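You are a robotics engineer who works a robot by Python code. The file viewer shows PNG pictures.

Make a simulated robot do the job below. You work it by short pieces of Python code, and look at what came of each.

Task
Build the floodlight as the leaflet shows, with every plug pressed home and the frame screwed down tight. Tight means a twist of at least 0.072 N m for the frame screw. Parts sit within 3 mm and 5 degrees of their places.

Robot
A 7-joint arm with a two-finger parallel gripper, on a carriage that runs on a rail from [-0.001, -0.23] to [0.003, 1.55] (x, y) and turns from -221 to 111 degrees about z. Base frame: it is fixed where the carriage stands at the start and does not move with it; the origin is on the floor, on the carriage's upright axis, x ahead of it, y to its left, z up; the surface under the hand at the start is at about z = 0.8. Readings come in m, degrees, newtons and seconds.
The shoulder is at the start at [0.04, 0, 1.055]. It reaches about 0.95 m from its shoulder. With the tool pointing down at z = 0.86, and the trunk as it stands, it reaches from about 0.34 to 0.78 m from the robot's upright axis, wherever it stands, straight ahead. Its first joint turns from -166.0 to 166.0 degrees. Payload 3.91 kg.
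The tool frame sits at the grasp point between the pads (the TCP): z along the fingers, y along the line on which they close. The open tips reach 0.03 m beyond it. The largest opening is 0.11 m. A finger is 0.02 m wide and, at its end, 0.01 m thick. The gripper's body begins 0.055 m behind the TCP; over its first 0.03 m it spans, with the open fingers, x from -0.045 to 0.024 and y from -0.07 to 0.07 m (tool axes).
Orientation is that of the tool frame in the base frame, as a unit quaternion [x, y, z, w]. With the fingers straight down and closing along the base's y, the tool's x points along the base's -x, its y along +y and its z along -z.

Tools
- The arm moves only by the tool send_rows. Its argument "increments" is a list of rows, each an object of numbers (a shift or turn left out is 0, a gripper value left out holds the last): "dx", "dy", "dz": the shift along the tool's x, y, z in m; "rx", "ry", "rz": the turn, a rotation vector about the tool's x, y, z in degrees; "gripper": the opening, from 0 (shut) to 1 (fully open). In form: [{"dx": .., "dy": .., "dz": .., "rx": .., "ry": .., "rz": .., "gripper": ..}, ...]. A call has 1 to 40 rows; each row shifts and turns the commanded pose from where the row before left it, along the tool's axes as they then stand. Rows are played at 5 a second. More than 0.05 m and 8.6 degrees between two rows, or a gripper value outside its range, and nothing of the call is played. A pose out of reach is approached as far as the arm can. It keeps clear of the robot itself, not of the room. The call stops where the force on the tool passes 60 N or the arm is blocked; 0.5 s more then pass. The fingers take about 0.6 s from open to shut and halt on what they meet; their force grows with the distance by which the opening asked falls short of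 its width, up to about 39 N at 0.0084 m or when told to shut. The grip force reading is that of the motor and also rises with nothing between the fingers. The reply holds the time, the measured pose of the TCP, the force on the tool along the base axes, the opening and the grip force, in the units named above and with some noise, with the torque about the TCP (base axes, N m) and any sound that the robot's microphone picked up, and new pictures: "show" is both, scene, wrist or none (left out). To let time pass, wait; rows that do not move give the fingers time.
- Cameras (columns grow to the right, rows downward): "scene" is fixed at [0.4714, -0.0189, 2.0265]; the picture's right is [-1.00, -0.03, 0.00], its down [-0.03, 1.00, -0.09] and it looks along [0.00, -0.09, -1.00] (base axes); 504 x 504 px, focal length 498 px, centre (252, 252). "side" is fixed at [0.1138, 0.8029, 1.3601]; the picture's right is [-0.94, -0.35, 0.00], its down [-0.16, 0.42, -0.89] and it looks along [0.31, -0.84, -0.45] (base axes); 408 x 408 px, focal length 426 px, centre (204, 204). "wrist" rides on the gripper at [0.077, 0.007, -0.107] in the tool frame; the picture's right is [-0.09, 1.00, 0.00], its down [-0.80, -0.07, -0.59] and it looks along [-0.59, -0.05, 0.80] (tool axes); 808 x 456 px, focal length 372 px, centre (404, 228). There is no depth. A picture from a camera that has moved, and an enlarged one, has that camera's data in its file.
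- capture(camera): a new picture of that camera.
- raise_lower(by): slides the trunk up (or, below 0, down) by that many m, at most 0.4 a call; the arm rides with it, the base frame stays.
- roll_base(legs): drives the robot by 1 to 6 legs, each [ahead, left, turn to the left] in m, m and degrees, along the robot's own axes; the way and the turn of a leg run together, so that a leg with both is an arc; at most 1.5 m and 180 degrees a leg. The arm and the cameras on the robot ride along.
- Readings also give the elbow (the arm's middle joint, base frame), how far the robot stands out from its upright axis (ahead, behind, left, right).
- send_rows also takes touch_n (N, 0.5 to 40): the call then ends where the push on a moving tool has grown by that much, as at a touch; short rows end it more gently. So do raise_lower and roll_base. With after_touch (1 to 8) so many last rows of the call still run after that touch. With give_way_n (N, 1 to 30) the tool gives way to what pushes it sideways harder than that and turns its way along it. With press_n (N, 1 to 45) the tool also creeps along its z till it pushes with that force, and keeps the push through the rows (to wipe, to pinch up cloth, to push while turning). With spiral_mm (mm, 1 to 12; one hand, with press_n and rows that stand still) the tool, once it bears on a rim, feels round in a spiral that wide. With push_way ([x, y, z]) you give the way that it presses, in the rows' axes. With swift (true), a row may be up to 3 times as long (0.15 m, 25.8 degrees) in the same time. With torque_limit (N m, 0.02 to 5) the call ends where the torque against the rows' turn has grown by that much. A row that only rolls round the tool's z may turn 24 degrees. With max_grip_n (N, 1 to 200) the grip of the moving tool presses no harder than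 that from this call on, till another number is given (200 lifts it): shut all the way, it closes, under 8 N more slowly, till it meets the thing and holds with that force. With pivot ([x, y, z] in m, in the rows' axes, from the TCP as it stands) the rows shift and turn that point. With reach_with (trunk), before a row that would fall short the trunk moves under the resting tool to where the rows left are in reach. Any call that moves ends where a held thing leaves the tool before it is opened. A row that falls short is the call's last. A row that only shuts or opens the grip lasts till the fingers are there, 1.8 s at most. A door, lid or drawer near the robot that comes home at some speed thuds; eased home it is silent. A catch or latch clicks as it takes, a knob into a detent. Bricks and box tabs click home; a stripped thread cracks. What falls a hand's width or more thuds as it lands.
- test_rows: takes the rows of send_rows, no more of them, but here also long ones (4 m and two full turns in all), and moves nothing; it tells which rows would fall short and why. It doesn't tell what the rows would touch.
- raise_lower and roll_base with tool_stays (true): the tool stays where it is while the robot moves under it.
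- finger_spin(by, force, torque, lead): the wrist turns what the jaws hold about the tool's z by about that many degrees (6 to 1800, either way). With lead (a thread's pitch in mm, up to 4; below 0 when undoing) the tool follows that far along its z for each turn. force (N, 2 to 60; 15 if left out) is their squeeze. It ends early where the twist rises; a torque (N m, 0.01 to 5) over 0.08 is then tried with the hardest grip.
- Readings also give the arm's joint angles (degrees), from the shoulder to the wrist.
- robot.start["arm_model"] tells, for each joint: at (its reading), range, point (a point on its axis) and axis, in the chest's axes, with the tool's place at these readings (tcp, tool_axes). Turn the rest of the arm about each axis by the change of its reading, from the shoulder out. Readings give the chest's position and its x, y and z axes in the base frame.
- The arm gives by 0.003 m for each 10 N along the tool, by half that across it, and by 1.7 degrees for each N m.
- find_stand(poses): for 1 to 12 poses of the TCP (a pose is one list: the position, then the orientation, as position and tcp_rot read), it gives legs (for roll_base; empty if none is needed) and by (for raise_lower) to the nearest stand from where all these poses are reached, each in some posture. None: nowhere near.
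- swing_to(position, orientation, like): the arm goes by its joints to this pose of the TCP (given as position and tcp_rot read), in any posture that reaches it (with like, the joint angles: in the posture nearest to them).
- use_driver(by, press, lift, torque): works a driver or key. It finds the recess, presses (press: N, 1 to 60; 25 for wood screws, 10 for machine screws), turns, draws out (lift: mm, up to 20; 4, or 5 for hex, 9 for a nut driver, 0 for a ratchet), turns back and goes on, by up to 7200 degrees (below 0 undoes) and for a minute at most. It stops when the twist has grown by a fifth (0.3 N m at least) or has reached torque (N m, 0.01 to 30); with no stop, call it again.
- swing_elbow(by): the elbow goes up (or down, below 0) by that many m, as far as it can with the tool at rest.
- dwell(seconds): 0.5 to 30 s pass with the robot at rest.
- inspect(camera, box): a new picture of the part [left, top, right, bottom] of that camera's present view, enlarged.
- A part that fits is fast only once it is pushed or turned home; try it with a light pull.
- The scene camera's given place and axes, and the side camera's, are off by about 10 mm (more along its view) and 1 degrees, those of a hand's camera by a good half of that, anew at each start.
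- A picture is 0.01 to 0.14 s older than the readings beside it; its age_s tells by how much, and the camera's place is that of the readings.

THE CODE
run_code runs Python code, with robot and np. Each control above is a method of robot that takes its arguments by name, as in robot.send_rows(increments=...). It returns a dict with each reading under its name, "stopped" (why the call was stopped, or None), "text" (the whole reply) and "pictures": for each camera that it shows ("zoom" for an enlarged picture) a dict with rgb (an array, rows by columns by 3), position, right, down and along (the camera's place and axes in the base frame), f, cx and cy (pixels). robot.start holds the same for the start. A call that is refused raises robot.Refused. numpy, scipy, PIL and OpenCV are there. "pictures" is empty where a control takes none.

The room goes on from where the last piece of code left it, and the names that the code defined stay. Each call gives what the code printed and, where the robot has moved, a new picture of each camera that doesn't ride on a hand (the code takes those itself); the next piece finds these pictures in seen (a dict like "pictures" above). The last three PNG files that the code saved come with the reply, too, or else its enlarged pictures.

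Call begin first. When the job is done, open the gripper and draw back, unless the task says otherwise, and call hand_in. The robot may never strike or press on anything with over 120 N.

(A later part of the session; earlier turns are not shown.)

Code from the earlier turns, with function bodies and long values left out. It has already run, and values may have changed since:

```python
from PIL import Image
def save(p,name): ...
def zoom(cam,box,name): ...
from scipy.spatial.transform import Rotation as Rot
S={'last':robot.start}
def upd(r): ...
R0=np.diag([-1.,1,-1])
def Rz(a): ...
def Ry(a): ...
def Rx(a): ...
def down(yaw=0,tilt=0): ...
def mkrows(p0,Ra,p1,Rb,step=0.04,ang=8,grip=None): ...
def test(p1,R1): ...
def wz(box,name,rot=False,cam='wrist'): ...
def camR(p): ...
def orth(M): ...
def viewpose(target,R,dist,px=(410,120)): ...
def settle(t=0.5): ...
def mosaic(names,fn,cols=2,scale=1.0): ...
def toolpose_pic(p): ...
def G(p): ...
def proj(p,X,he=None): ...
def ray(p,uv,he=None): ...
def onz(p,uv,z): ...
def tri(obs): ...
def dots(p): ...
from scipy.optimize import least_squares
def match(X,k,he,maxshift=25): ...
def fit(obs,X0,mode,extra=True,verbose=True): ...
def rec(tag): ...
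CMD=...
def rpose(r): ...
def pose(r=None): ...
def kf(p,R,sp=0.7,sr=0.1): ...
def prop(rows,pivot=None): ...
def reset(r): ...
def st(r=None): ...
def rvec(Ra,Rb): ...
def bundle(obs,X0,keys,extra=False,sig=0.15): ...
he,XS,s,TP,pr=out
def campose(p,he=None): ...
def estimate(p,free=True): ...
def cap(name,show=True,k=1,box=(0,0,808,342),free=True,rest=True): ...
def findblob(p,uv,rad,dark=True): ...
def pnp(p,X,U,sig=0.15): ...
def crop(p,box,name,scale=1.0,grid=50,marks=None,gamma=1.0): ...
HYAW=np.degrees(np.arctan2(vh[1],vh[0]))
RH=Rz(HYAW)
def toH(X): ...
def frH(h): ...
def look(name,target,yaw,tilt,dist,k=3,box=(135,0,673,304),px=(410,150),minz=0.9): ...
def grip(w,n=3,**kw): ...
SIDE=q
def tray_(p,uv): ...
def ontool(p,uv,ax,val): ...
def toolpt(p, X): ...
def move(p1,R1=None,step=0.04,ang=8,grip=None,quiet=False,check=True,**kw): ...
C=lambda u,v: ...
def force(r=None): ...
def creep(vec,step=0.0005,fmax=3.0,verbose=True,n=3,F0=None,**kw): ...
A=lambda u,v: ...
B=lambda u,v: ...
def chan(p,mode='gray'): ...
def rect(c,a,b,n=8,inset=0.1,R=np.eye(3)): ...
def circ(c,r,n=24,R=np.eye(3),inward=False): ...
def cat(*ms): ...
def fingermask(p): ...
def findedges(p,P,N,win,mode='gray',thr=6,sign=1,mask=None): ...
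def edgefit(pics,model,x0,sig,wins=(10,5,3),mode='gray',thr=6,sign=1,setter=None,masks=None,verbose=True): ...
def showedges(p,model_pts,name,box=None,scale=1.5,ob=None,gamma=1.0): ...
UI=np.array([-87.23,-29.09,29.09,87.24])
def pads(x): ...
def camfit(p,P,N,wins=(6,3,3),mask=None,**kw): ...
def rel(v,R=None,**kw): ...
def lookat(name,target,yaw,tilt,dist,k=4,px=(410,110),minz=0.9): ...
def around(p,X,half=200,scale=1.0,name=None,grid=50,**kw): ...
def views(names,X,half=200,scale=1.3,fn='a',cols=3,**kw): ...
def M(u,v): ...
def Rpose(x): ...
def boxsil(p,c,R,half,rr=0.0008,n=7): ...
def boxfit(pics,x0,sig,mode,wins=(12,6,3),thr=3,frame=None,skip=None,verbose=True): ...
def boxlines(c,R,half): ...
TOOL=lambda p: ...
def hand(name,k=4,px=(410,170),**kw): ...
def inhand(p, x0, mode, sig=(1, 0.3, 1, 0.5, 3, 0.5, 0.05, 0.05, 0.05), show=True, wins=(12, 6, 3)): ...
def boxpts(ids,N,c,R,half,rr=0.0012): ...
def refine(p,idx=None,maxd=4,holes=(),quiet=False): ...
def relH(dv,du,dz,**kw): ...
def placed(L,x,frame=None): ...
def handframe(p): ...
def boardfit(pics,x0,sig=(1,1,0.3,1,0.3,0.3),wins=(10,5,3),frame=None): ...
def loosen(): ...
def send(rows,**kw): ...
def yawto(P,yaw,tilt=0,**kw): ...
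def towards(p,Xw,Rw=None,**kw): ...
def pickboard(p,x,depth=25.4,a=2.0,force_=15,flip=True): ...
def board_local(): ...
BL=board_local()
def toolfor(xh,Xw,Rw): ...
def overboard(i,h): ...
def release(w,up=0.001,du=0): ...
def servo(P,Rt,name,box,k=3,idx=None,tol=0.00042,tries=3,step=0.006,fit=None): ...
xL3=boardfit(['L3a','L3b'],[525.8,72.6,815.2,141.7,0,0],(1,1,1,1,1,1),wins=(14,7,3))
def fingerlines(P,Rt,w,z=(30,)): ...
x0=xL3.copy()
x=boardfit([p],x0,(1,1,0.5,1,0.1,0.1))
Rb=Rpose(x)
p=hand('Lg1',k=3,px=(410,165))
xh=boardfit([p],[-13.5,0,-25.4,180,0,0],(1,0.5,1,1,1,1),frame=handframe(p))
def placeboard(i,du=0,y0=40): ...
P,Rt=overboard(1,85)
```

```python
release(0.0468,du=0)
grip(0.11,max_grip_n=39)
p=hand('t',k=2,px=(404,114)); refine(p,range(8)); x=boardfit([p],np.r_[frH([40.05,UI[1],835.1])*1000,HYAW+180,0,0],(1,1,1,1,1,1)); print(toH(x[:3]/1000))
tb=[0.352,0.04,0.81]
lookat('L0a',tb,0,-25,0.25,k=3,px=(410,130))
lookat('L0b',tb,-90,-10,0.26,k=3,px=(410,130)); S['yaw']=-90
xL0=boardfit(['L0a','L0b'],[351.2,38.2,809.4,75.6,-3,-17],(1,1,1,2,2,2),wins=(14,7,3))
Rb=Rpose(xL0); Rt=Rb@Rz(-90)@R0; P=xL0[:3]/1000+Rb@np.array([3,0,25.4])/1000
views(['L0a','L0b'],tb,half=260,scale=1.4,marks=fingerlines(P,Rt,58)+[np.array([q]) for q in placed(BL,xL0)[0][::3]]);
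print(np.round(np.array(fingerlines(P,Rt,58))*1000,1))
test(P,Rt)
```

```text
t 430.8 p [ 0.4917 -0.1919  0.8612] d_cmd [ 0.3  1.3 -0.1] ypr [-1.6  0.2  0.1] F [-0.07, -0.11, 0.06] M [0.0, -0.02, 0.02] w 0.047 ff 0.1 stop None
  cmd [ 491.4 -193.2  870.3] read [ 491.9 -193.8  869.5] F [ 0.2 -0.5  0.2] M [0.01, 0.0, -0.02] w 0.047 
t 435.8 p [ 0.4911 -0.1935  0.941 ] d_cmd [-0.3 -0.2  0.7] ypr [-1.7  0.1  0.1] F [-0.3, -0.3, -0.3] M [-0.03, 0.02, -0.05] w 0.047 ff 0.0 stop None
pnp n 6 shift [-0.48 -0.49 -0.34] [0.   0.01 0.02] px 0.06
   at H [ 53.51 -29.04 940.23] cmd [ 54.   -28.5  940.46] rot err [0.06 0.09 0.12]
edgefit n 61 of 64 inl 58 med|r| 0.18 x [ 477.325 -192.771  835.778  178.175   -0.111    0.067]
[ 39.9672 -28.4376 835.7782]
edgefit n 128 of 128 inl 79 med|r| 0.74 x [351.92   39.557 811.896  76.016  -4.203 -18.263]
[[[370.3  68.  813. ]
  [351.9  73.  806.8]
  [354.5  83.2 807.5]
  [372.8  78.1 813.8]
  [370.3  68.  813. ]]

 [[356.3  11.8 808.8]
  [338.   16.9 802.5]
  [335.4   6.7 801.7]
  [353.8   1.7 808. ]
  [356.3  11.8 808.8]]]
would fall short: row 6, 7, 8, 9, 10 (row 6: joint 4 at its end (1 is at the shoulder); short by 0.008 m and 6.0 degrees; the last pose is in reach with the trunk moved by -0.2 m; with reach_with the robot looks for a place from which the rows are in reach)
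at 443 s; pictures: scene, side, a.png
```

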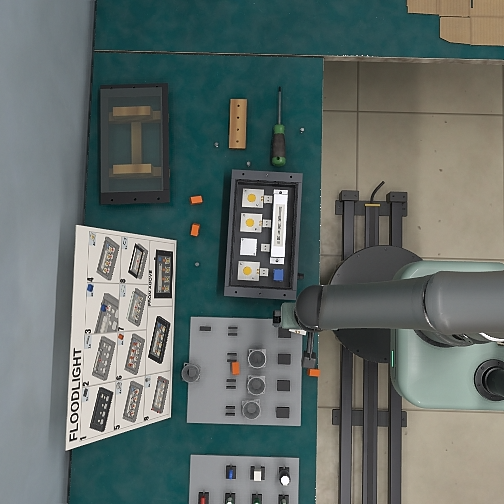

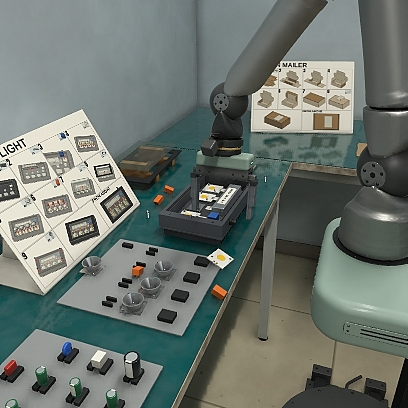

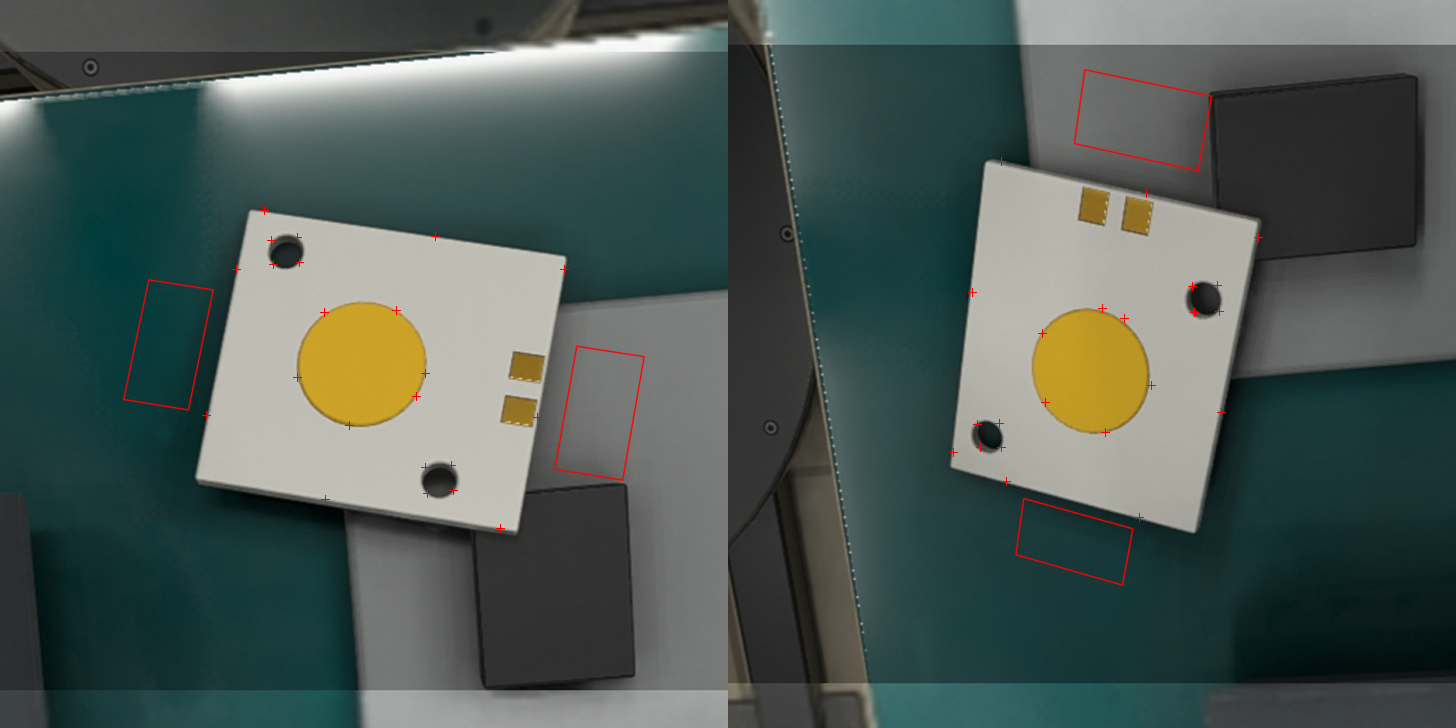

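```python
move([0.42,0.04,1.0],down(0,0)); S['yaw']=0
def roll(dy,**kw):
    r=upd(robot.roll_base(legs=[[0,dy,0]],**kw)); reset(r); S['kf_at']=None; print(r['stopped'],r['robot x, y, heading'],r['position'],r['chest position']); return r
roll(-0.2)
def anchor(p):
    """after a fit on the housing, set the tracked pose from it"""
    p=G(p); kf(p['est'][0],p['est'][1],0.45,0.12)
for P in ([0.42,-0.16,0.99],[0.43,-0.17,0.97],[0.41,-0.15,0.96]):
    move(P,down(0,0),quiet=True); p=cap('t',k=2,box=(202,0,606,228),show=False); refine(p,range(8)); print(np.round((p['rd'][0]-p['est'][0])*1000,1),np.round((toolpose_pic(p)[0]-p['est'][0])*1000,1)); anchor(p)
crop(p,(300,0,1300,600),'a',marks=[x for x in XS]);
```

```text
t 446.2 p [0.4199 0.0401 1.    ] d_cmd [-0.1  0.1  0. ] ypr [-0.1 -0.1 -0.1] F [1.1, -0.4, -1.4] M [0.02, 0.01, 0.02] w 0.1098 ff 0.1 stop None
None [-0.0018, -0.2023, -0.0] [0.4194, -0.1592, 0.9991] [0.0001, -0.2002, 1.0559]
pnp n 8 shift [-0.15 -0.73 -0.07] [-0.02  0.02 -0.01] px 0.04
   at H [-19.51   1.09 991.02] cmd [-19.36   1.94 991.02] rot err [-0.06 -0.02 -0.04]
[-0.5  1.2  0.8] [ 0.7 -0.1 -0.4]
pnp n 8 shift [ 0.37  0.18 -0.09] [ 0.02 -0.03  0.01] px 0.03
   at H [ -7.68  -7.98 970.4 ] cmd [ -8.05  -7.83 970.25] rot err [-0.04 -0.1  -0.04]
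[ 0.1 -0.9  0.4] [-0.8 -0.7  0.6]
pnp n 8 shift [-0.32 -0.01 -0.14] [ 0.03  0.02 -0.03] px 0.04
   at H [-29.31  11.94 960.1 ] cmd [-28.92  11.93 960.09] rot err [-0.05 -0.04 -0.07]
[0.3 0.3 0.3] [ 0.1 -0.2  0.5]
at 452 s; pictures: scene, side, a.png
```

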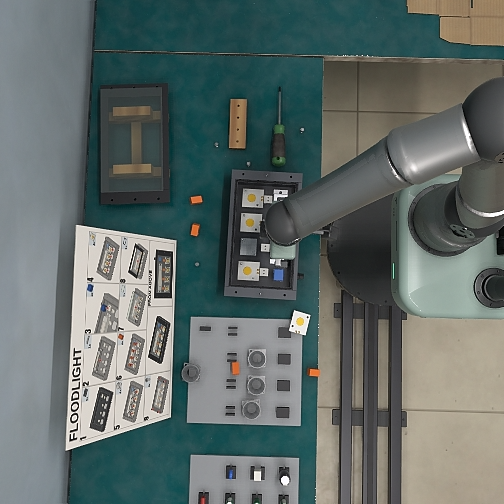

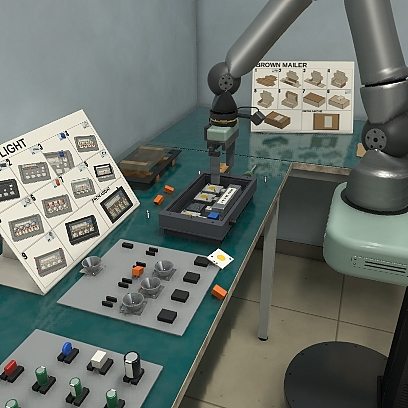

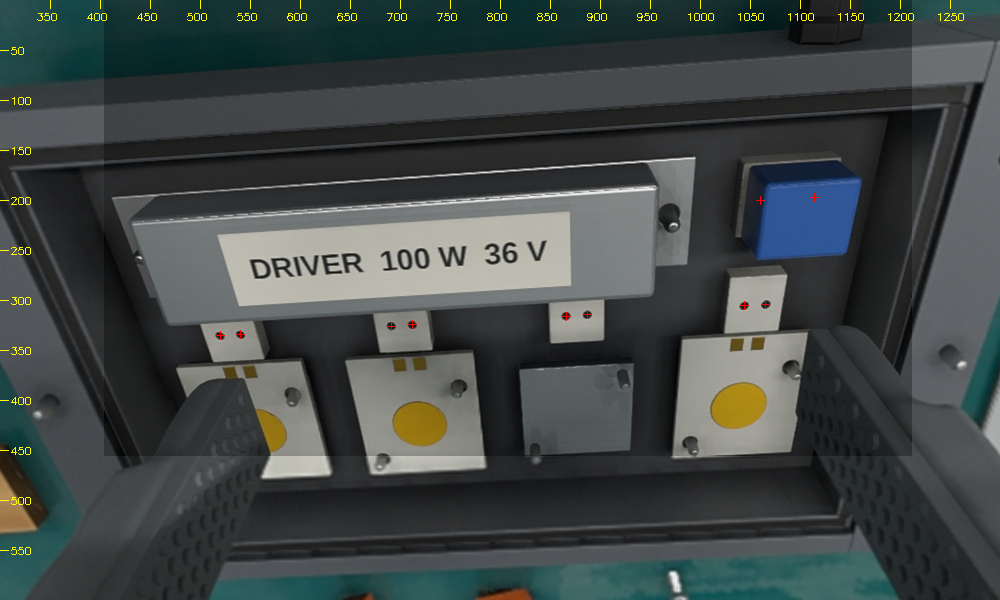

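```python
def l0pose(x,h):
    Rb=Rpose(x); Rh=Rb@Rx(9); Rt=Rh@Rz(-90)@R0
    tip=x[:3]/1000+Rb@np.array([3,2.0,-4.3])/1000
    return tip+Rh@np.array([0,0,30+h])/1000,Rt
P,Rt=l0pose(xL0,100); move(P,Rt,grip=0.057/0.11); print(S['last']['joint angles']); S['yaw']=-14
P,Rt=l0pose(xL0,32); move(P,Rt,step=0.015)
p=hand('Lg0',k=3,px=(410,150))
x=boardfit([p],xL0,(1,1,1,1,1,1)); print(p['est'][0],CMD['p'])
P,Rt=l0pose(x,0); print(np.round(np.array(fingerlines(P,Rt,57))*1000,1)); test(P,Rt)
views([p],x[:3]/1000,half=330,scale=1.3,marks=fingerlines(P,Rt,57,(30,))+[np.array([q]) for q in placed(BL,x)[0][::3]]);
```

```text
t 453.4 p [0.3289 0.0372 0.9359] d_cmd [-0.7 -1.6  0.5] ypr [-14.4  -8.8   4.5] F [-0.3, 0.5, -0.4] M [0.04, 0.04, 0.02] w 0.0568 ff 0.0 stop None
[-9.2, 14.6, 36.0, 134.9, -30.5, 27.8, 84.2]
t 454.9 p [0.3415 0.0422 0.8697] d_cmd [0.1 1.1 1.2] ypr [-14.4  -8.8   4.5] F [0.1, -0.6, -0.3] M [0.01, -0.01, -0.02] w 0.0568 ff 0.1 stop None
edgefit n 60 of 64 inl 56 med|r| 0.3 x [352.212  39.876 811.412  76.156  -4.566 -17.547]
[0.3412 0.0413 0.8689] [0.3414 0.0411 0.8686]
[[[368.8  68.4 810.7]
  [349.6  73.4 807.8]
  [352.2  83.5 808.6]
  [371.3  78.6 811.5]
  [368.8  68.4 810.7]]

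 [[355.2  13.2 806.2]
  [336.1  18.2 803.2]
  [333.5   8.  802.4]
  [352.7   3.1 805.3]
  [355.2  13.2 806.2]]]
every row is in reach
at 455 s; pictures: scene, side, a.png
```

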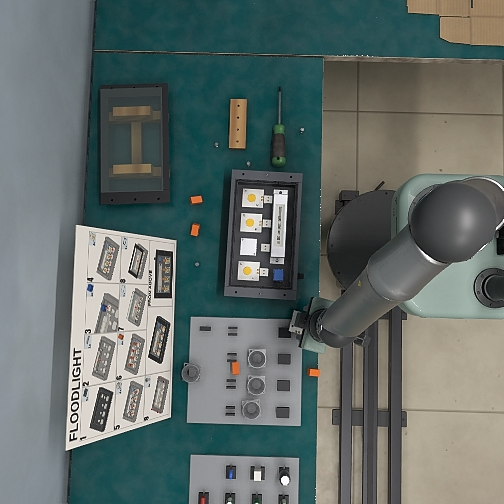

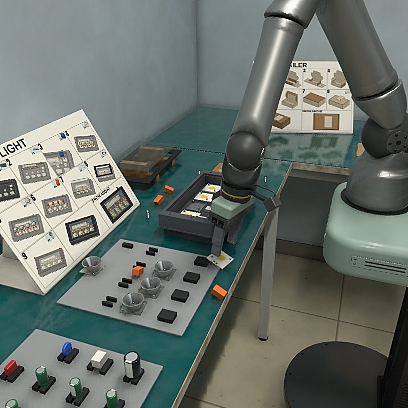

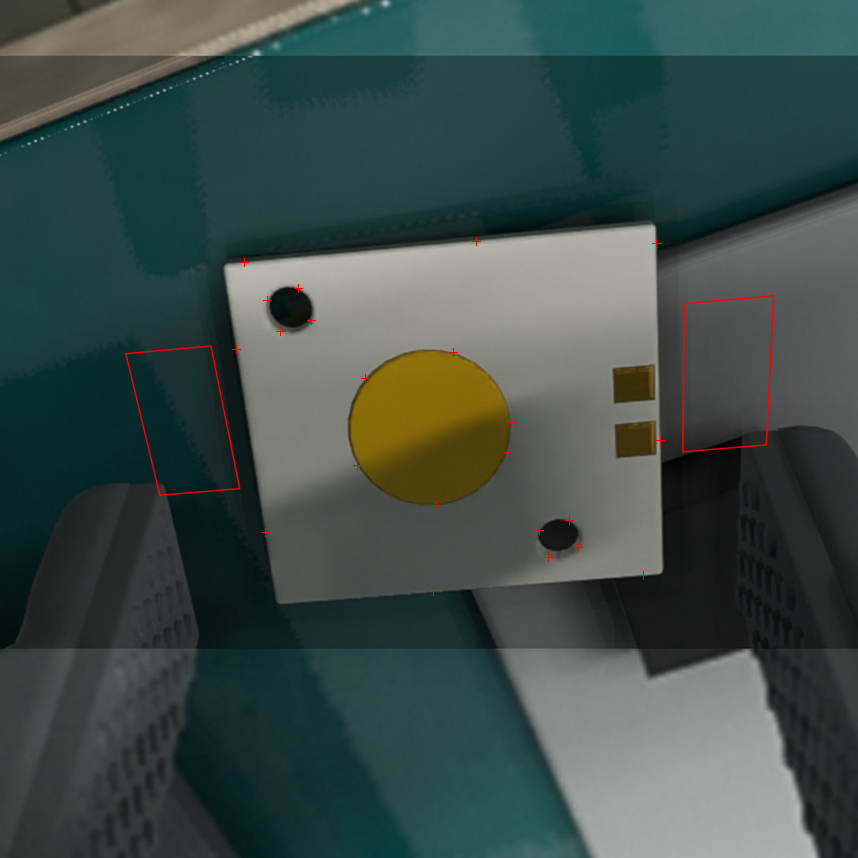

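```python
P,Rt=l0pose(x,7.2); towards(p,P,Rt,step=0.008,quiet=True)
hit,_=creep(Rt[:,2]*0.008,0.001,2.5)
assert not hit
st(grip(0.0,n=7,max_grip_n=15))
rel([-0.002,0,0.015],step=0.004); rel([0,0,0.03],step=0.01)
p=hand('Lg1',k=3,px=(410,175))
# start value from the grasp
Rf=Rt@R0.T; P0_,_=l0pose(x,-0.8); e=Rot.from_matrix(Rf.T@Rpose(x)).as_euler('ZYX',degrees=True); x0=np.r_[Rf.T@(x[:3]-P0_*1000),e]; print(x0)
xh=boardfit([p],x0,(1,0.5,1,1,1,2),frame=handframe(p))
showedges(p,placed(BL,xh,handframe(p))[0],'a',scale=1.5);
```

```text
cmd [347.8  41.9 835.5] read [347.4  41.  836. ] F [-0.3 -0.   0.3] M [0.0, 0.03, -0.01] w 0.0568 
t 466.9 p [0.3474 0.041  0.836 ] d_cmd [-0.4 -0.9  0.5] ypr [-14.4  -8.4   4.7] F [-0.05, 0.06, -0.19] M [-0.02, -0.02, 0.02] w 0.0492 ff 14.1 stop None
t 468.3 p [0.3474 0.0416 0.852 ] d_cmd [ 1.6 -0.3  1.5] ypr [-14.4  -8.4   4.7] F [0.6, 0.4, 0.1] M [-0.02, -0.03, -0.04] w 0.0499 ff 0.7 stop None
t 469.5 p [0.3462 0.0417 0.8807] d_cmd [ 0.4 -0.2  0.2] ypr [-14.4  -8.5   4.8] F [-0.5, -0.3, 0.4] M [0.0, 0.0, 0.02] w 0.049 ff 13.6 stop None
[  1.3027  -3.     -24.6401  90.       0.      -9.    ]
edgefit n 3 of 64 inl 3 med|r| 0.06 x [  1.734  -2.776 -24.626  93.043   0.035  -9.002]
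at 470 s; pictures: scene, side, a.png
```

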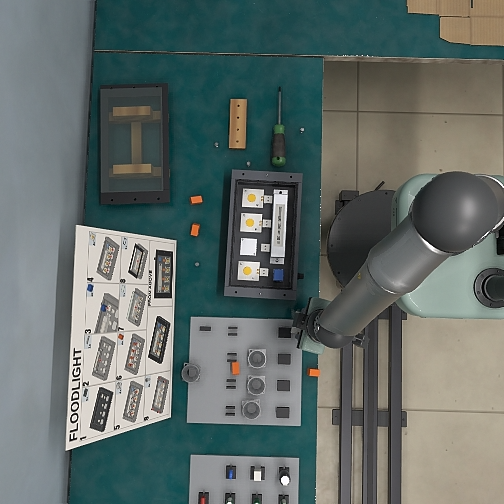

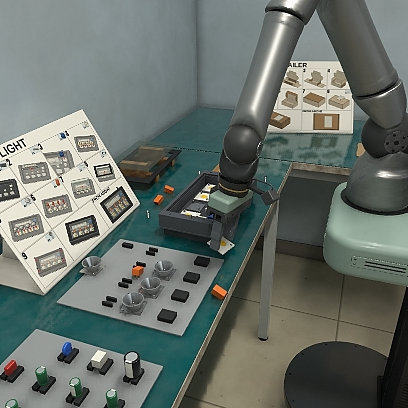

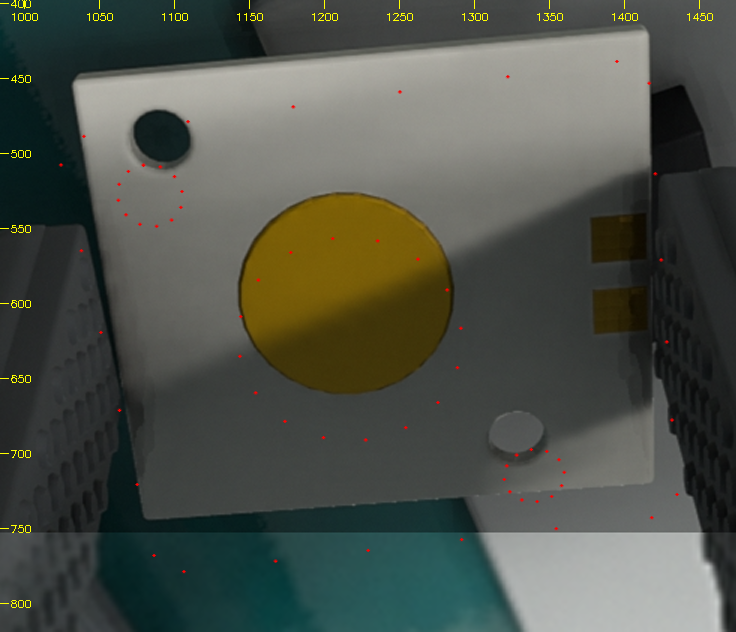

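```python
def pnp_obj(p,Xl,U,x0,frame=None,sig=(5,5,5,10,10,10)):
    Xl=np.array(Xl,float)/1000; x0=np.array(x0,float)
    def f(x): return np.r_[(proj(p,placed((Xl,Xl),x,frame)[0])-np.array(U)).ravel(),(x-x0)/np.array(sig)]
    s=least_squares(f,x0); print('pnp_obj',np.round(s.x,2),'px',np.round(np.abs(f(s.x)[:-6]).max(),2)); return s.x
U=np.array([(73,82),(649,33),(654,481),(144,520),(161,139),(516,435),(346,294)])/1.5+[984,398]
x1=pnp_obj(p,[(-22,22,0),(28,22,0),(28,-22,0),(-22,-22,0),(-15,16,0),(15,-16,0),(0,0,0.3)],U,x0,handframe(p))
xh=boardfit([p],x1,(1,0.5,1,1,1,2),frame=handframe(p),wins=(5,3))
showedges(p,placed(BL,xh,handframe(p))[0],'a',scale=1.5);
u=proj(SIDE,CMD['p']-[0,0,0.025])[0]; zoom('side',[u[0]-34,u[1]-34,u[0]+34,u[1]+34],'b.png');
```

```text
pnp_obj [  0.78  -2.99 -31.02  89.46   0.52 -10.02] px 1.5
edgefit n 44 of 64 inl 41 med|r| 0.22 x [  0.631  -3.001 -30.678  89.661   0.244 -10.55 ]
at 470 s; pictures: a.png, b.png
```

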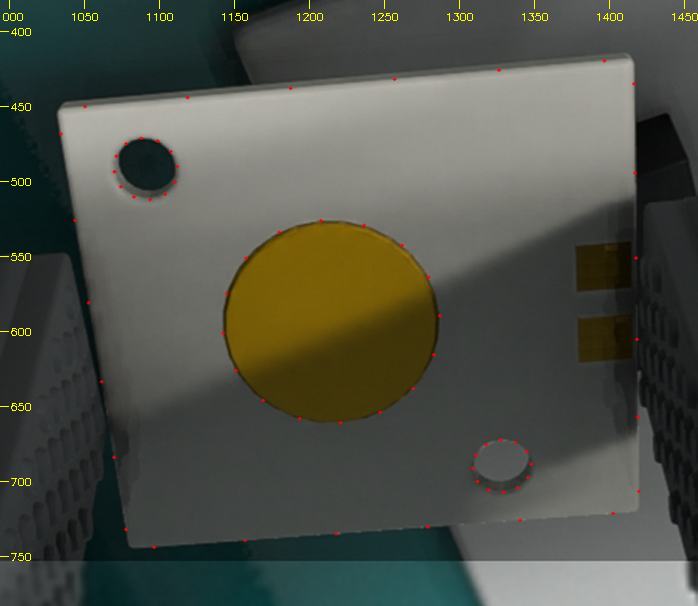

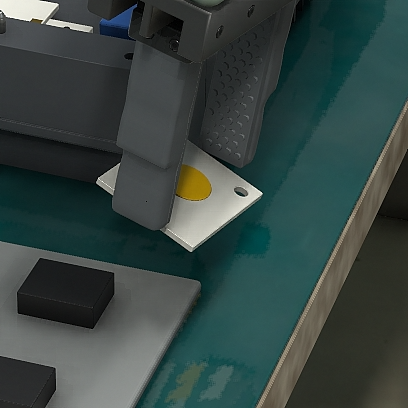

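```python
Rw=Rz(76); Xw=np.array([0.3886,0.066,0.8167])-Rw@[0.003,0,0]
P,Rt=toolfor(xh,Xw+[0,0,0.012],Rw); print(P)
r=move(P,Rt,step=0.002,ang=0.8); 
p=hand('Lg2',k=3,px=(410,175)); xh2=boardfit([p],xh,(1,0.5,1,1,1,2),frame=handframe(p),wins=(8,5,3))
showedges(p,placed(BL,xh2,handframe(p))[0],'a',scale=1.2,box=(900,250,1600,800));
```

```text
[0.3934 0.0647 0.859 ]
t 476.3 p [0.3911 0.0631 0.8591] d_cmd [0. 0. 0.] ypr [-13.7   9.9   0.3] F [0.1, -0.3, -0.7] M [-0.04, -0.01, -0.03] w 0.0342 ff 0.0 stop stopped in row 29: the held thing left the tool; the commanded pose is now the measured one
    ['stopped in row 29: the held thing left the tool; the commanded pose is now the measured one']
Traceback (most recent call last):
  File "code71", line 4, in <module>
    r=move(P,Rt,step=0.002,ang=0.8);
  File "code29", line 22, in move
    if (r['stopped'] and not kw) or r.get('short'): raise Exception('move stopped: '+str(r['stopped']))
                                                    ^^^^^^^^^^^^^^^^^^^^^^^^^^^^^^^^^^^^^^^^^^^^^^^^^^^
Exception: move stopped: stopped in row 29: the held thing left the tool; the commanded pose is now the measured one
at 476 s; pictures: scene, side
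```

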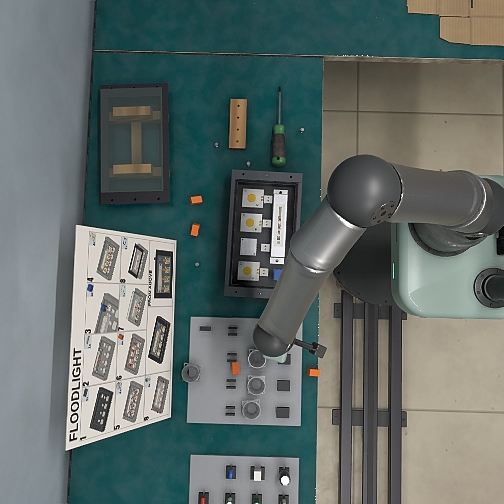

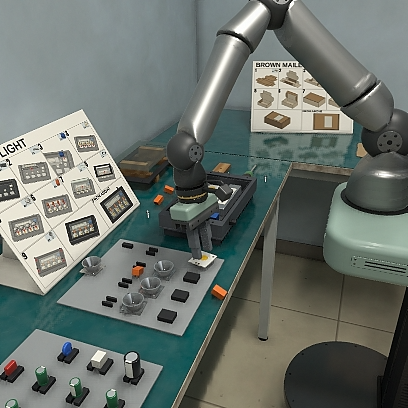

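```python
print(S['txt'])
st(grip(0.06,n=3,max_grip_n=39))
rel([0,0,0.03],step=0.01)
move([0.39,0.066,0.90],down(-14,0),step=0.015)
p=cap('L0c',k=3,box=(275,40,544,192),show=False); crop(p,(700,0,1800,800),'a')
u=proj(SIDE,[0.385,0.066,0.815])[0]; zoom('side',[u[0]-34,u[1]-34,u[0]+34,u[1]+34],'b.png');
```

```text
time: 476.3
position: [0.3911, 0.0631, 0.8591]
tcp_rot: [0.119, 0.989, 0.013, -0.085]
ft_force: [0.1, -0.3, -0.7]
moment: [-0.04, -0.01, -0.03]
grip_width: 0.0342
finger_force: 0.0
joint angles: [-0.6, 41.8, 41.2, 114.8, -28.2, 41.6, 71.8]
elbow: [0.3115, -0.171, 1.3172]
joints allow a turn about the tool's z of: [180.0, -280.0]
trunk travel left (down, up): [-0.501, 0.089]
robot x, y, heading: [-0.0016, -0.2012, -0.2]
stands out: [0.486, 0.209, 1.961, 0.239]
chest position: [-0.0007, -0.2009, 1.0563]
chest axes: [[1.0, 0.0, -0.0001], [0.0, 1.0, 0.0], [0.0001, 0.0, 1.0]]
stopped in row 29: the held thing left the tool; the commanded pose is now the measured one
t 478.9 p [0.3908 0.0631 0.8593] d_cmd [-0.2  0.   0.1] ypr [-13.5  10.    0.2] F [0.12, -0.39, 0.32] M [-0.01, -0.03, 0.0] w 0.0598 ff 0.0 stop None
t 480.1 p [0.3931 0.0629 0.8899] d_cmd [ 1.5 -0.1  0.5] ypr [-13.5   9.9   0.3] F [0.3, 0.3, -0.3] M [0.03, -0.01, 0.01] w 0.0598 ff 0.1 stop None
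t 481.0 p [0.3898 0.0666 0.9002] d_cmd [-0.2  0.5  0.2] ypr [-14.1   0.3   0.3] F [-0.2, 0.1, -0.7] M [0.02, 0.01, 0.02] w 0.0598 ff 0.1 stop None
at 481 s; pictures: scene, side, a.png, b.png
```

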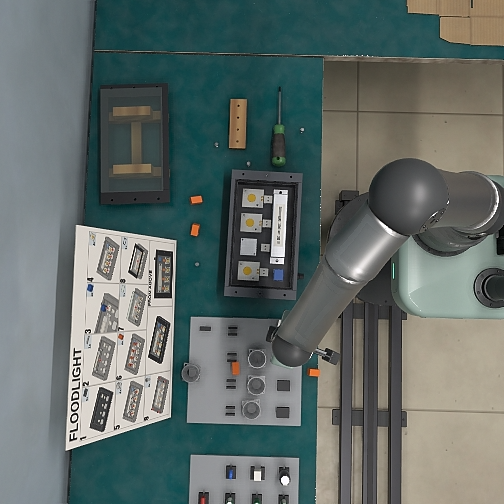

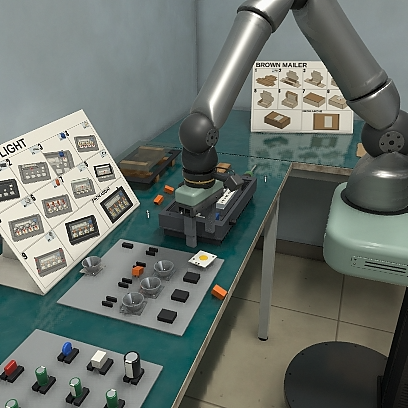

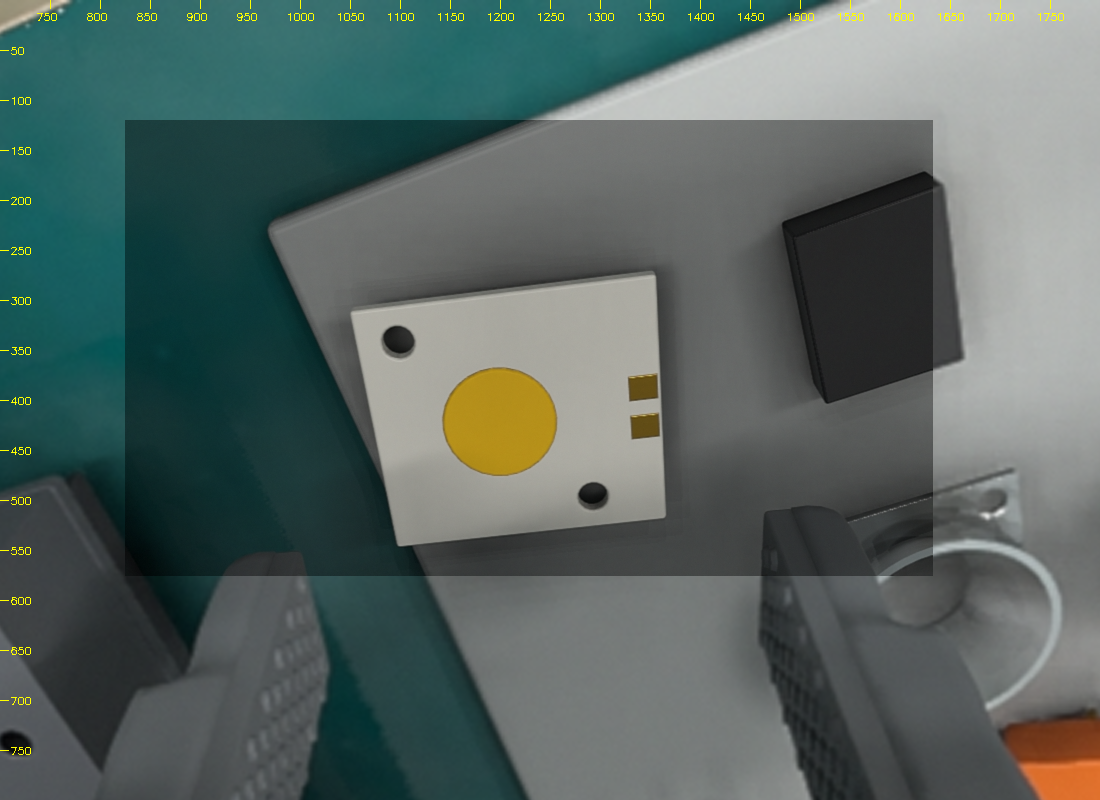

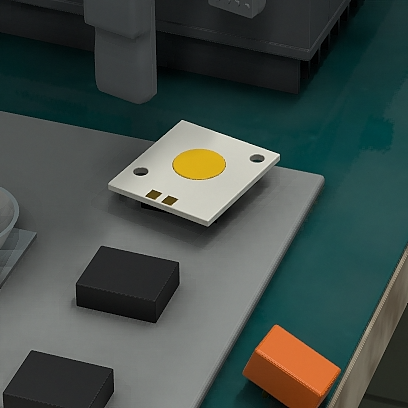

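```python
U=np.array([(351,312),(656,274),(666,517),(398,546),(398,341),(593,495),(500,421)])+[700,0]
BPTS=[(-22,22,0),(28,22,0),(28,-22,0),(-22,-22,0),(-15,16,0),(15,-16,0),(0,0,0.3)]
x1=pnp_obj('L0c',BPTS,U,[386,62,816.7,76,0,0],sig=(5,5,0.5,10,1,1))
x1[4:]=0
Rb=Rpose(x1); Rt=Rb@Rz(180)@R0; P=x1[:3]/1000+Rb@np.array([2,0,25.4])/1000
move(P+[0,0,0.06],Rt,grip=0.053/0.11); S['yaw']=x1[3]-180; print(S['last']['joint angles'])
move(P+[0,0,0.032],Rt,step=0.015)
p=hand('Lg0',k=3,px=(410,150))
x=boardfit([p],x1,(1,1,0.5,1,0.1,0.1)); print(p['est'][0],CMD['p'],S['last']['grip_width'])
assert np.linalg.norm(x[:3]-x1[:3])<2.5
pickboard('Lg0',x,depth=24.8,force_=15)
rel([0,0,0.015],step=0.004); rel([0,0,0.02],step=0.01)
p=hand('Lg1',k=3,px=(410,190))
xh=boardfit([p],[2,0,-24.8,180,0,0],(1,0.5,1,1,1,1),frame=handframe(p))
showedges(p,placed(BL,xh,handframe(p))[0],'a',scale=1.5);
```

```text
pnp_obj [385.72  61.98 817.02  77.1    0.09  -0.32] px 1.35
t 484.3 p [0.3877 0.0635 0.9032] d_cmd [ 1.5 -0.4  0.8] ypr [-102.8   -0.    -0.2] F [0.4, 0.3, 0.5] M [0.0, -0.02, -0.01] w 0.0534 ff 0.1 stop None
[-22.8, 26.9, 17.0, 119.1, -12.8, 35.8, 151.3]
t 485.3 p [0.3867 0.0636 0.8751] d_cmd [ 0.5 -0.3  0.6] ypr [-102.9   -0.    -0.2] F [0.1, -0.2, 0.3] M [0.0, -0.01, 0.0] w 0.0534 ff 0.1 stop None
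edgefit n 64 of 64 inl 61 med|r| 0.32 x [385.054  61.507 817.897  77.023   0.01    0.004]
[0.3863 0.0635 0.875 ] [0.3863 0.0637 0.8748] 0.0534
  cmd [385.7  63.6 842.6] read [385.9  62.8 843.3] F [ 0.  -0.3 -0.4] M [-0.03, -0.01, -0.01] w 0.0534 
t 493.7 p [0.3859 0.0628 0.8432] d_cmd [ 0.2 -0.8  0.6] ypr [-102.8   -0.    -0.2] F [-0.02, 0.03, 0.01] M [-0.03, 0.01, 0.02] w 0.0434 ff 14.8 stop None
t 494.8 p [0.3865 0.0631 0.8578] d_cmd [ 0.8 -0.4  0.2] ypr [-102.8   -0.    -0.2] F [0.6, 0.2, 0.3] M [-0.03, 0.02, 0.0] w 0.0434 ff 14.0 stop None
t 495.7 p [0.3851 0.0637 0.878 ] d_cmd [-0.6  0.2  0.4] ypr [-102.8    0.1   -0.1] F [1.1, 0.4, 0.7] M [-0.01, -0.01, -0.01] w 0.0434 ff 14.0 stop None
edgefit n 50 of 64 inl 48 med|r| 0.36 x [  1.133  -0.054 -24.93  179.678   0.174  -0.121]
at 496 s; pictures: scene, side, a.png
```

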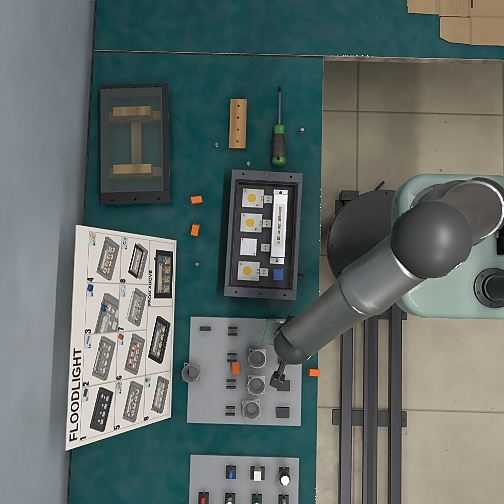

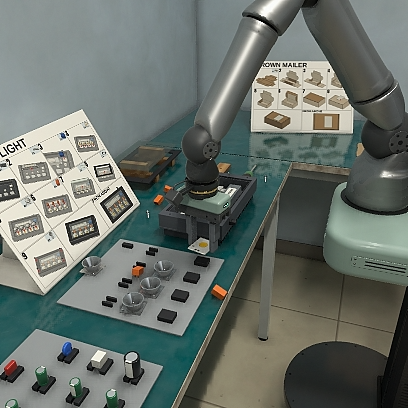

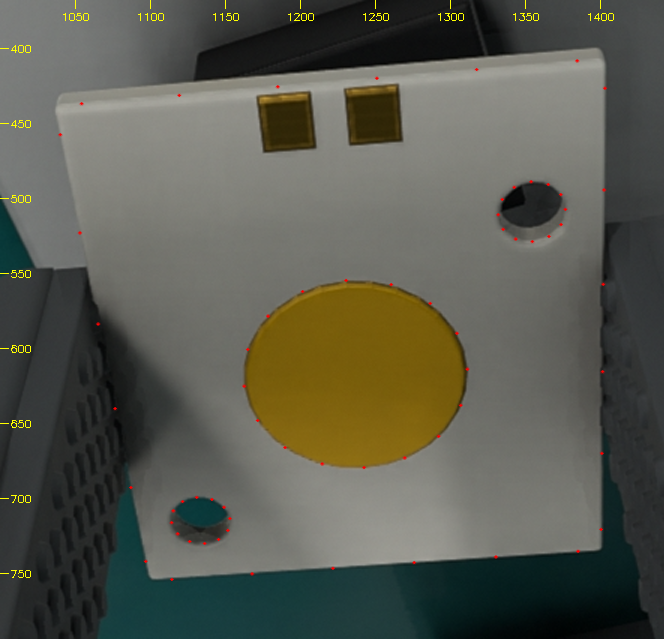

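```python
xh[4:]=0
rel([0,0,0.055],step=0.015,quiet=True)
P,Rt=overboard(2,75)
yawto(P,HYAW,step=0.02,ang=6)
placeboard(2,0,40)
```

```text
t 499.7 p [ 0.4323 -0.0342  0.9325] d_cmd [ 0.3  1.5 -1.2] ypr [-52.5  -0.3  -0.3] F [-0.1, 1.0, -0.1] M [-0.03, 0.01, -0.01] w 0.0434 ff 13.9 stop None
t 501.9 p [ 0.4781 -0.1346  0.9346] d_cmd [-0.2  0.6 -0.4] ypr [-2.3 -0.2 -0.2] F [-0.3, -0.8, -0.6] M [0.02, -0.01, 0.0] w 0.0434 ff 14.4 stop None
pnp n 8 shift [ 0.39 -0.82  0.11] [-0.02 -0.01 -0.09] px 0.38
   at H [ 39.74  28.52 894.91] cmd [ 39.08  29.25 894.95] rot err [-0.13 -0.04 -0.15]
pnp n 8 shift [ 0.32 -0.45 -0.01] [ 0.03 -0.01 -0.11] px 0.09
   err H [-0.62  0.2   0.11] off [ 0.15 -0.51  0.05] rot [-0.17 -0.07 -0.16]
pnp n 8 shift [-0.04 -0.05 -0.5 ] [ 0.01 -0.01 -0.07] px 0.12
   err H [ 0.02  0.28 -0.48] off [ 0.18 -0.24 -0.44] rot [-0.16 -0.09 -0.16]
  cmd [ 478.2 -134.7  866. ] read [ 476.9 -134.   866.4] F [-0.7 -0.2 -0.2] M [0.0, 0.0, -0.01] w 0.0434 
  cmd [ 478.2 -134.8  861. ] read [ 478.3 -135.4  860.8] F [-0.4 -0.2  0.7] M [-0.04, -0.03, -0.01] w 0.0434 
  cmd [ 478.2 -134.8  859. ] read [ 478.3 -135.4  860.8] F [-0.4  0.   3.1] M [-0.04, 0.01, -0.02] w 0.0434 
top at 833.6051786498576
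at 519 s; pictures: scene, side, a.png
```

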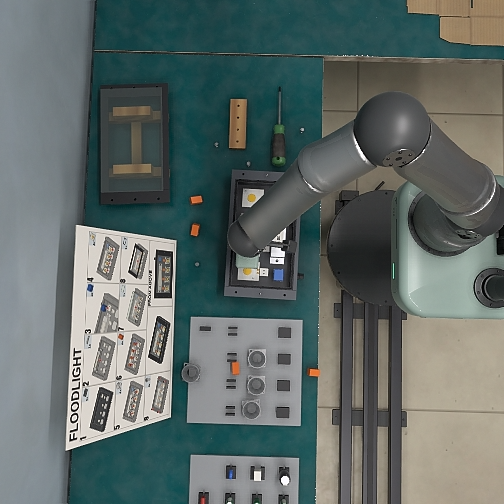

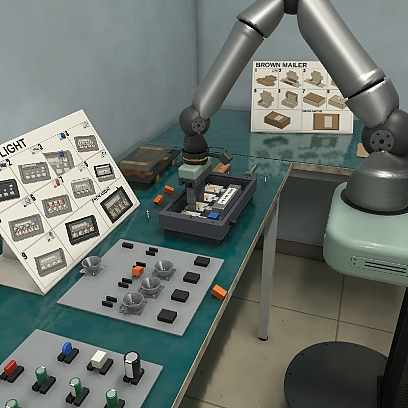

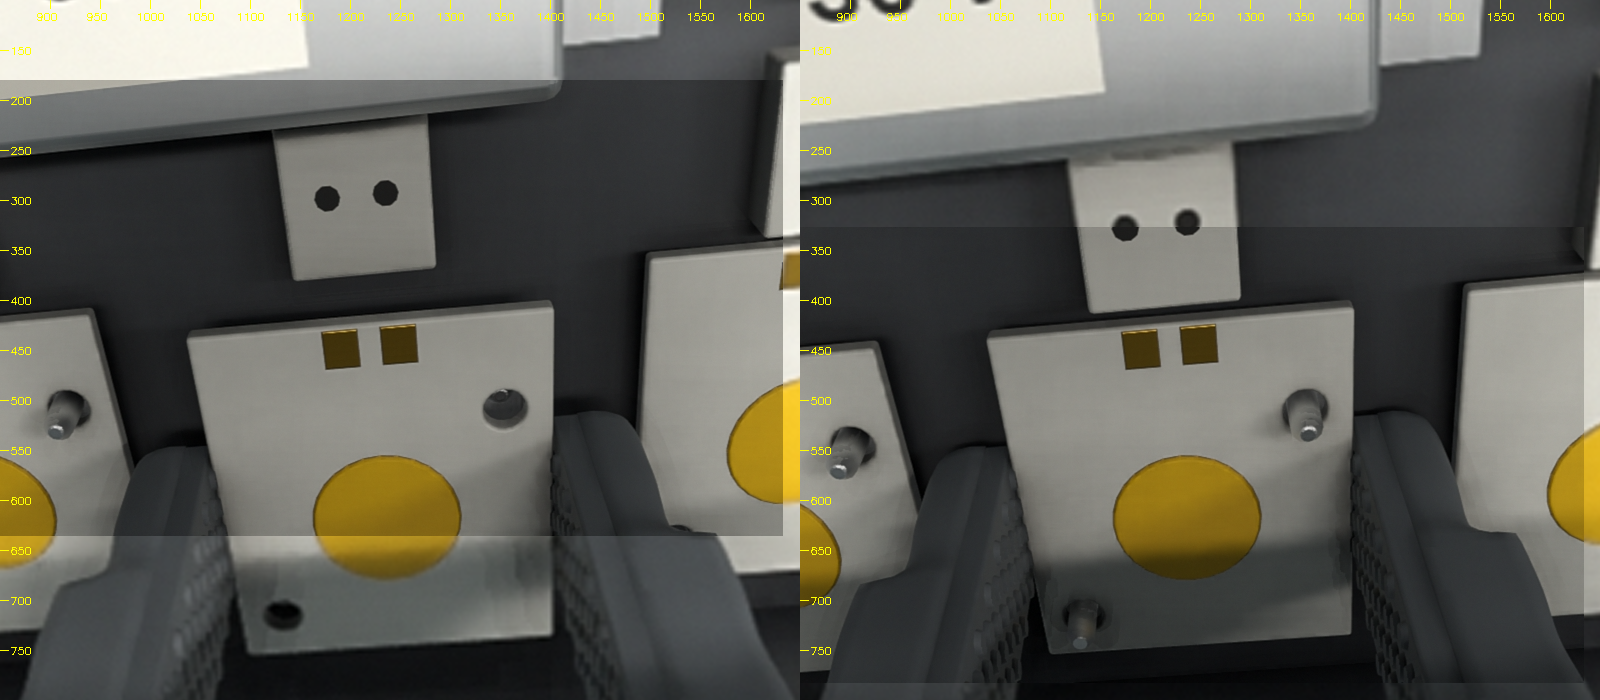

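```python
release(0.0468,du=0)
grip(0.11,max_grip_n=39)
p=look('K2',[0.455,-0.163,0.835],0,-15,0.30,k=2,box=(202,0,606,228),px=(410,110)); refine(p,range(8)); anchor(p)
for i in range(4):
    x=boardfit([p],np.r_[frH([40.05,UI[i],835.1])*1000,HYAW+180,0,0],(1,1,1,1,1,1)); print(toH(x[:3]/1000))
crop(p,(300,0,1300,600),'a')
tb=[0.456,0.19,0.81]
look('R1a',tb,0,-25,0.25,k=4,box=(202,50,606,164),px=(410,110))
look('R1b',tb,0,20,0.27,k=4,box=(202,70,606,184),px=(410,130))
Image.fromarray(np.vstack([crop('R1a',(808,200,2424,656),None),crop('R1b',(808,280,2424,736),None)])).save('b.png')
```

```text
t 520.4 p [ 0.4778 -0.1341  0.8606] d_cmd [-0.4  0.7  0.6] ypr [-1.7 -0.1 -0.3] F [-0.12, 0.09, 0.38] M [-0.03, 0.02, 0.01] w 0.0475 ff 0.0 stop None
  cmd [ 478.2 -134.8  869. ] read [ 478.7 -135.3  869.2] F [ 0.   0.1 -0.1] M [-0.05, -0.02, -0.03] w 0.0475 
t 525.3 p [ 0.4787 -0.1344  0.939 ] d_cmd [ 0.4  0.3 -0. ] ypr [-1.7 -0.1 -0.3] F [0.9, -0.1, 0.8] M [0.03, -0.01, 0.03] w 0.0475 ff 0.1 stop None
K2 [ 0.486 -0.162  1.016] [27.4, 28.7, 41.3, 101.9, -15.8, 71.6, 19.8]
pnp n 8 shift [-0.06 -0.29  0.7 ] [-0.01  0.02 -0.01] px 0.04
   at H [  47.63    1.74 1016.05] cmd [  47.82    2.16 1015.64] rot err [ 0.13 -0.07 -0.1 ]
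edgefit n 63 of 64 inl 61 med|r| 0.19 x [ 474.6   -252.006  836.133  177.889    0.014    0.115]
[ 39.3736 -87.7324 836.1331]
edgefit n 64 of 64 inl 64 med|r| 0.26 x [ 477.215 -194.041  835.726  177.963   -0.009    0.132]
[ 39.9026 -29.7107 835.7265]
edgefit n 64 of 64 inl 64 med|r| 0.2 x [ 479.359 -135.067  835.656  177.864   -0.084   -0.009]
[ 39.9251  29.3022 835.6565]
edgefit n 63 of 64 inl 59 med|r| 0.22 x [480.962 -76.399 835.405 177.919  -0.023  -0.031]
[ 39.417   87.9895 835.4055]
R1a [0.513 0.19  0.933] [-18.1, 62.0, 38.1, 57.1, -16.1, 87.3, 47.6]
R1b [0.387 0.191 0.944] [-36.1, 29.4, 23.4, 109.8, -46.2, 40.5, 91.1]
at 533 s; pictures: scene, side, a.png, b.png
```

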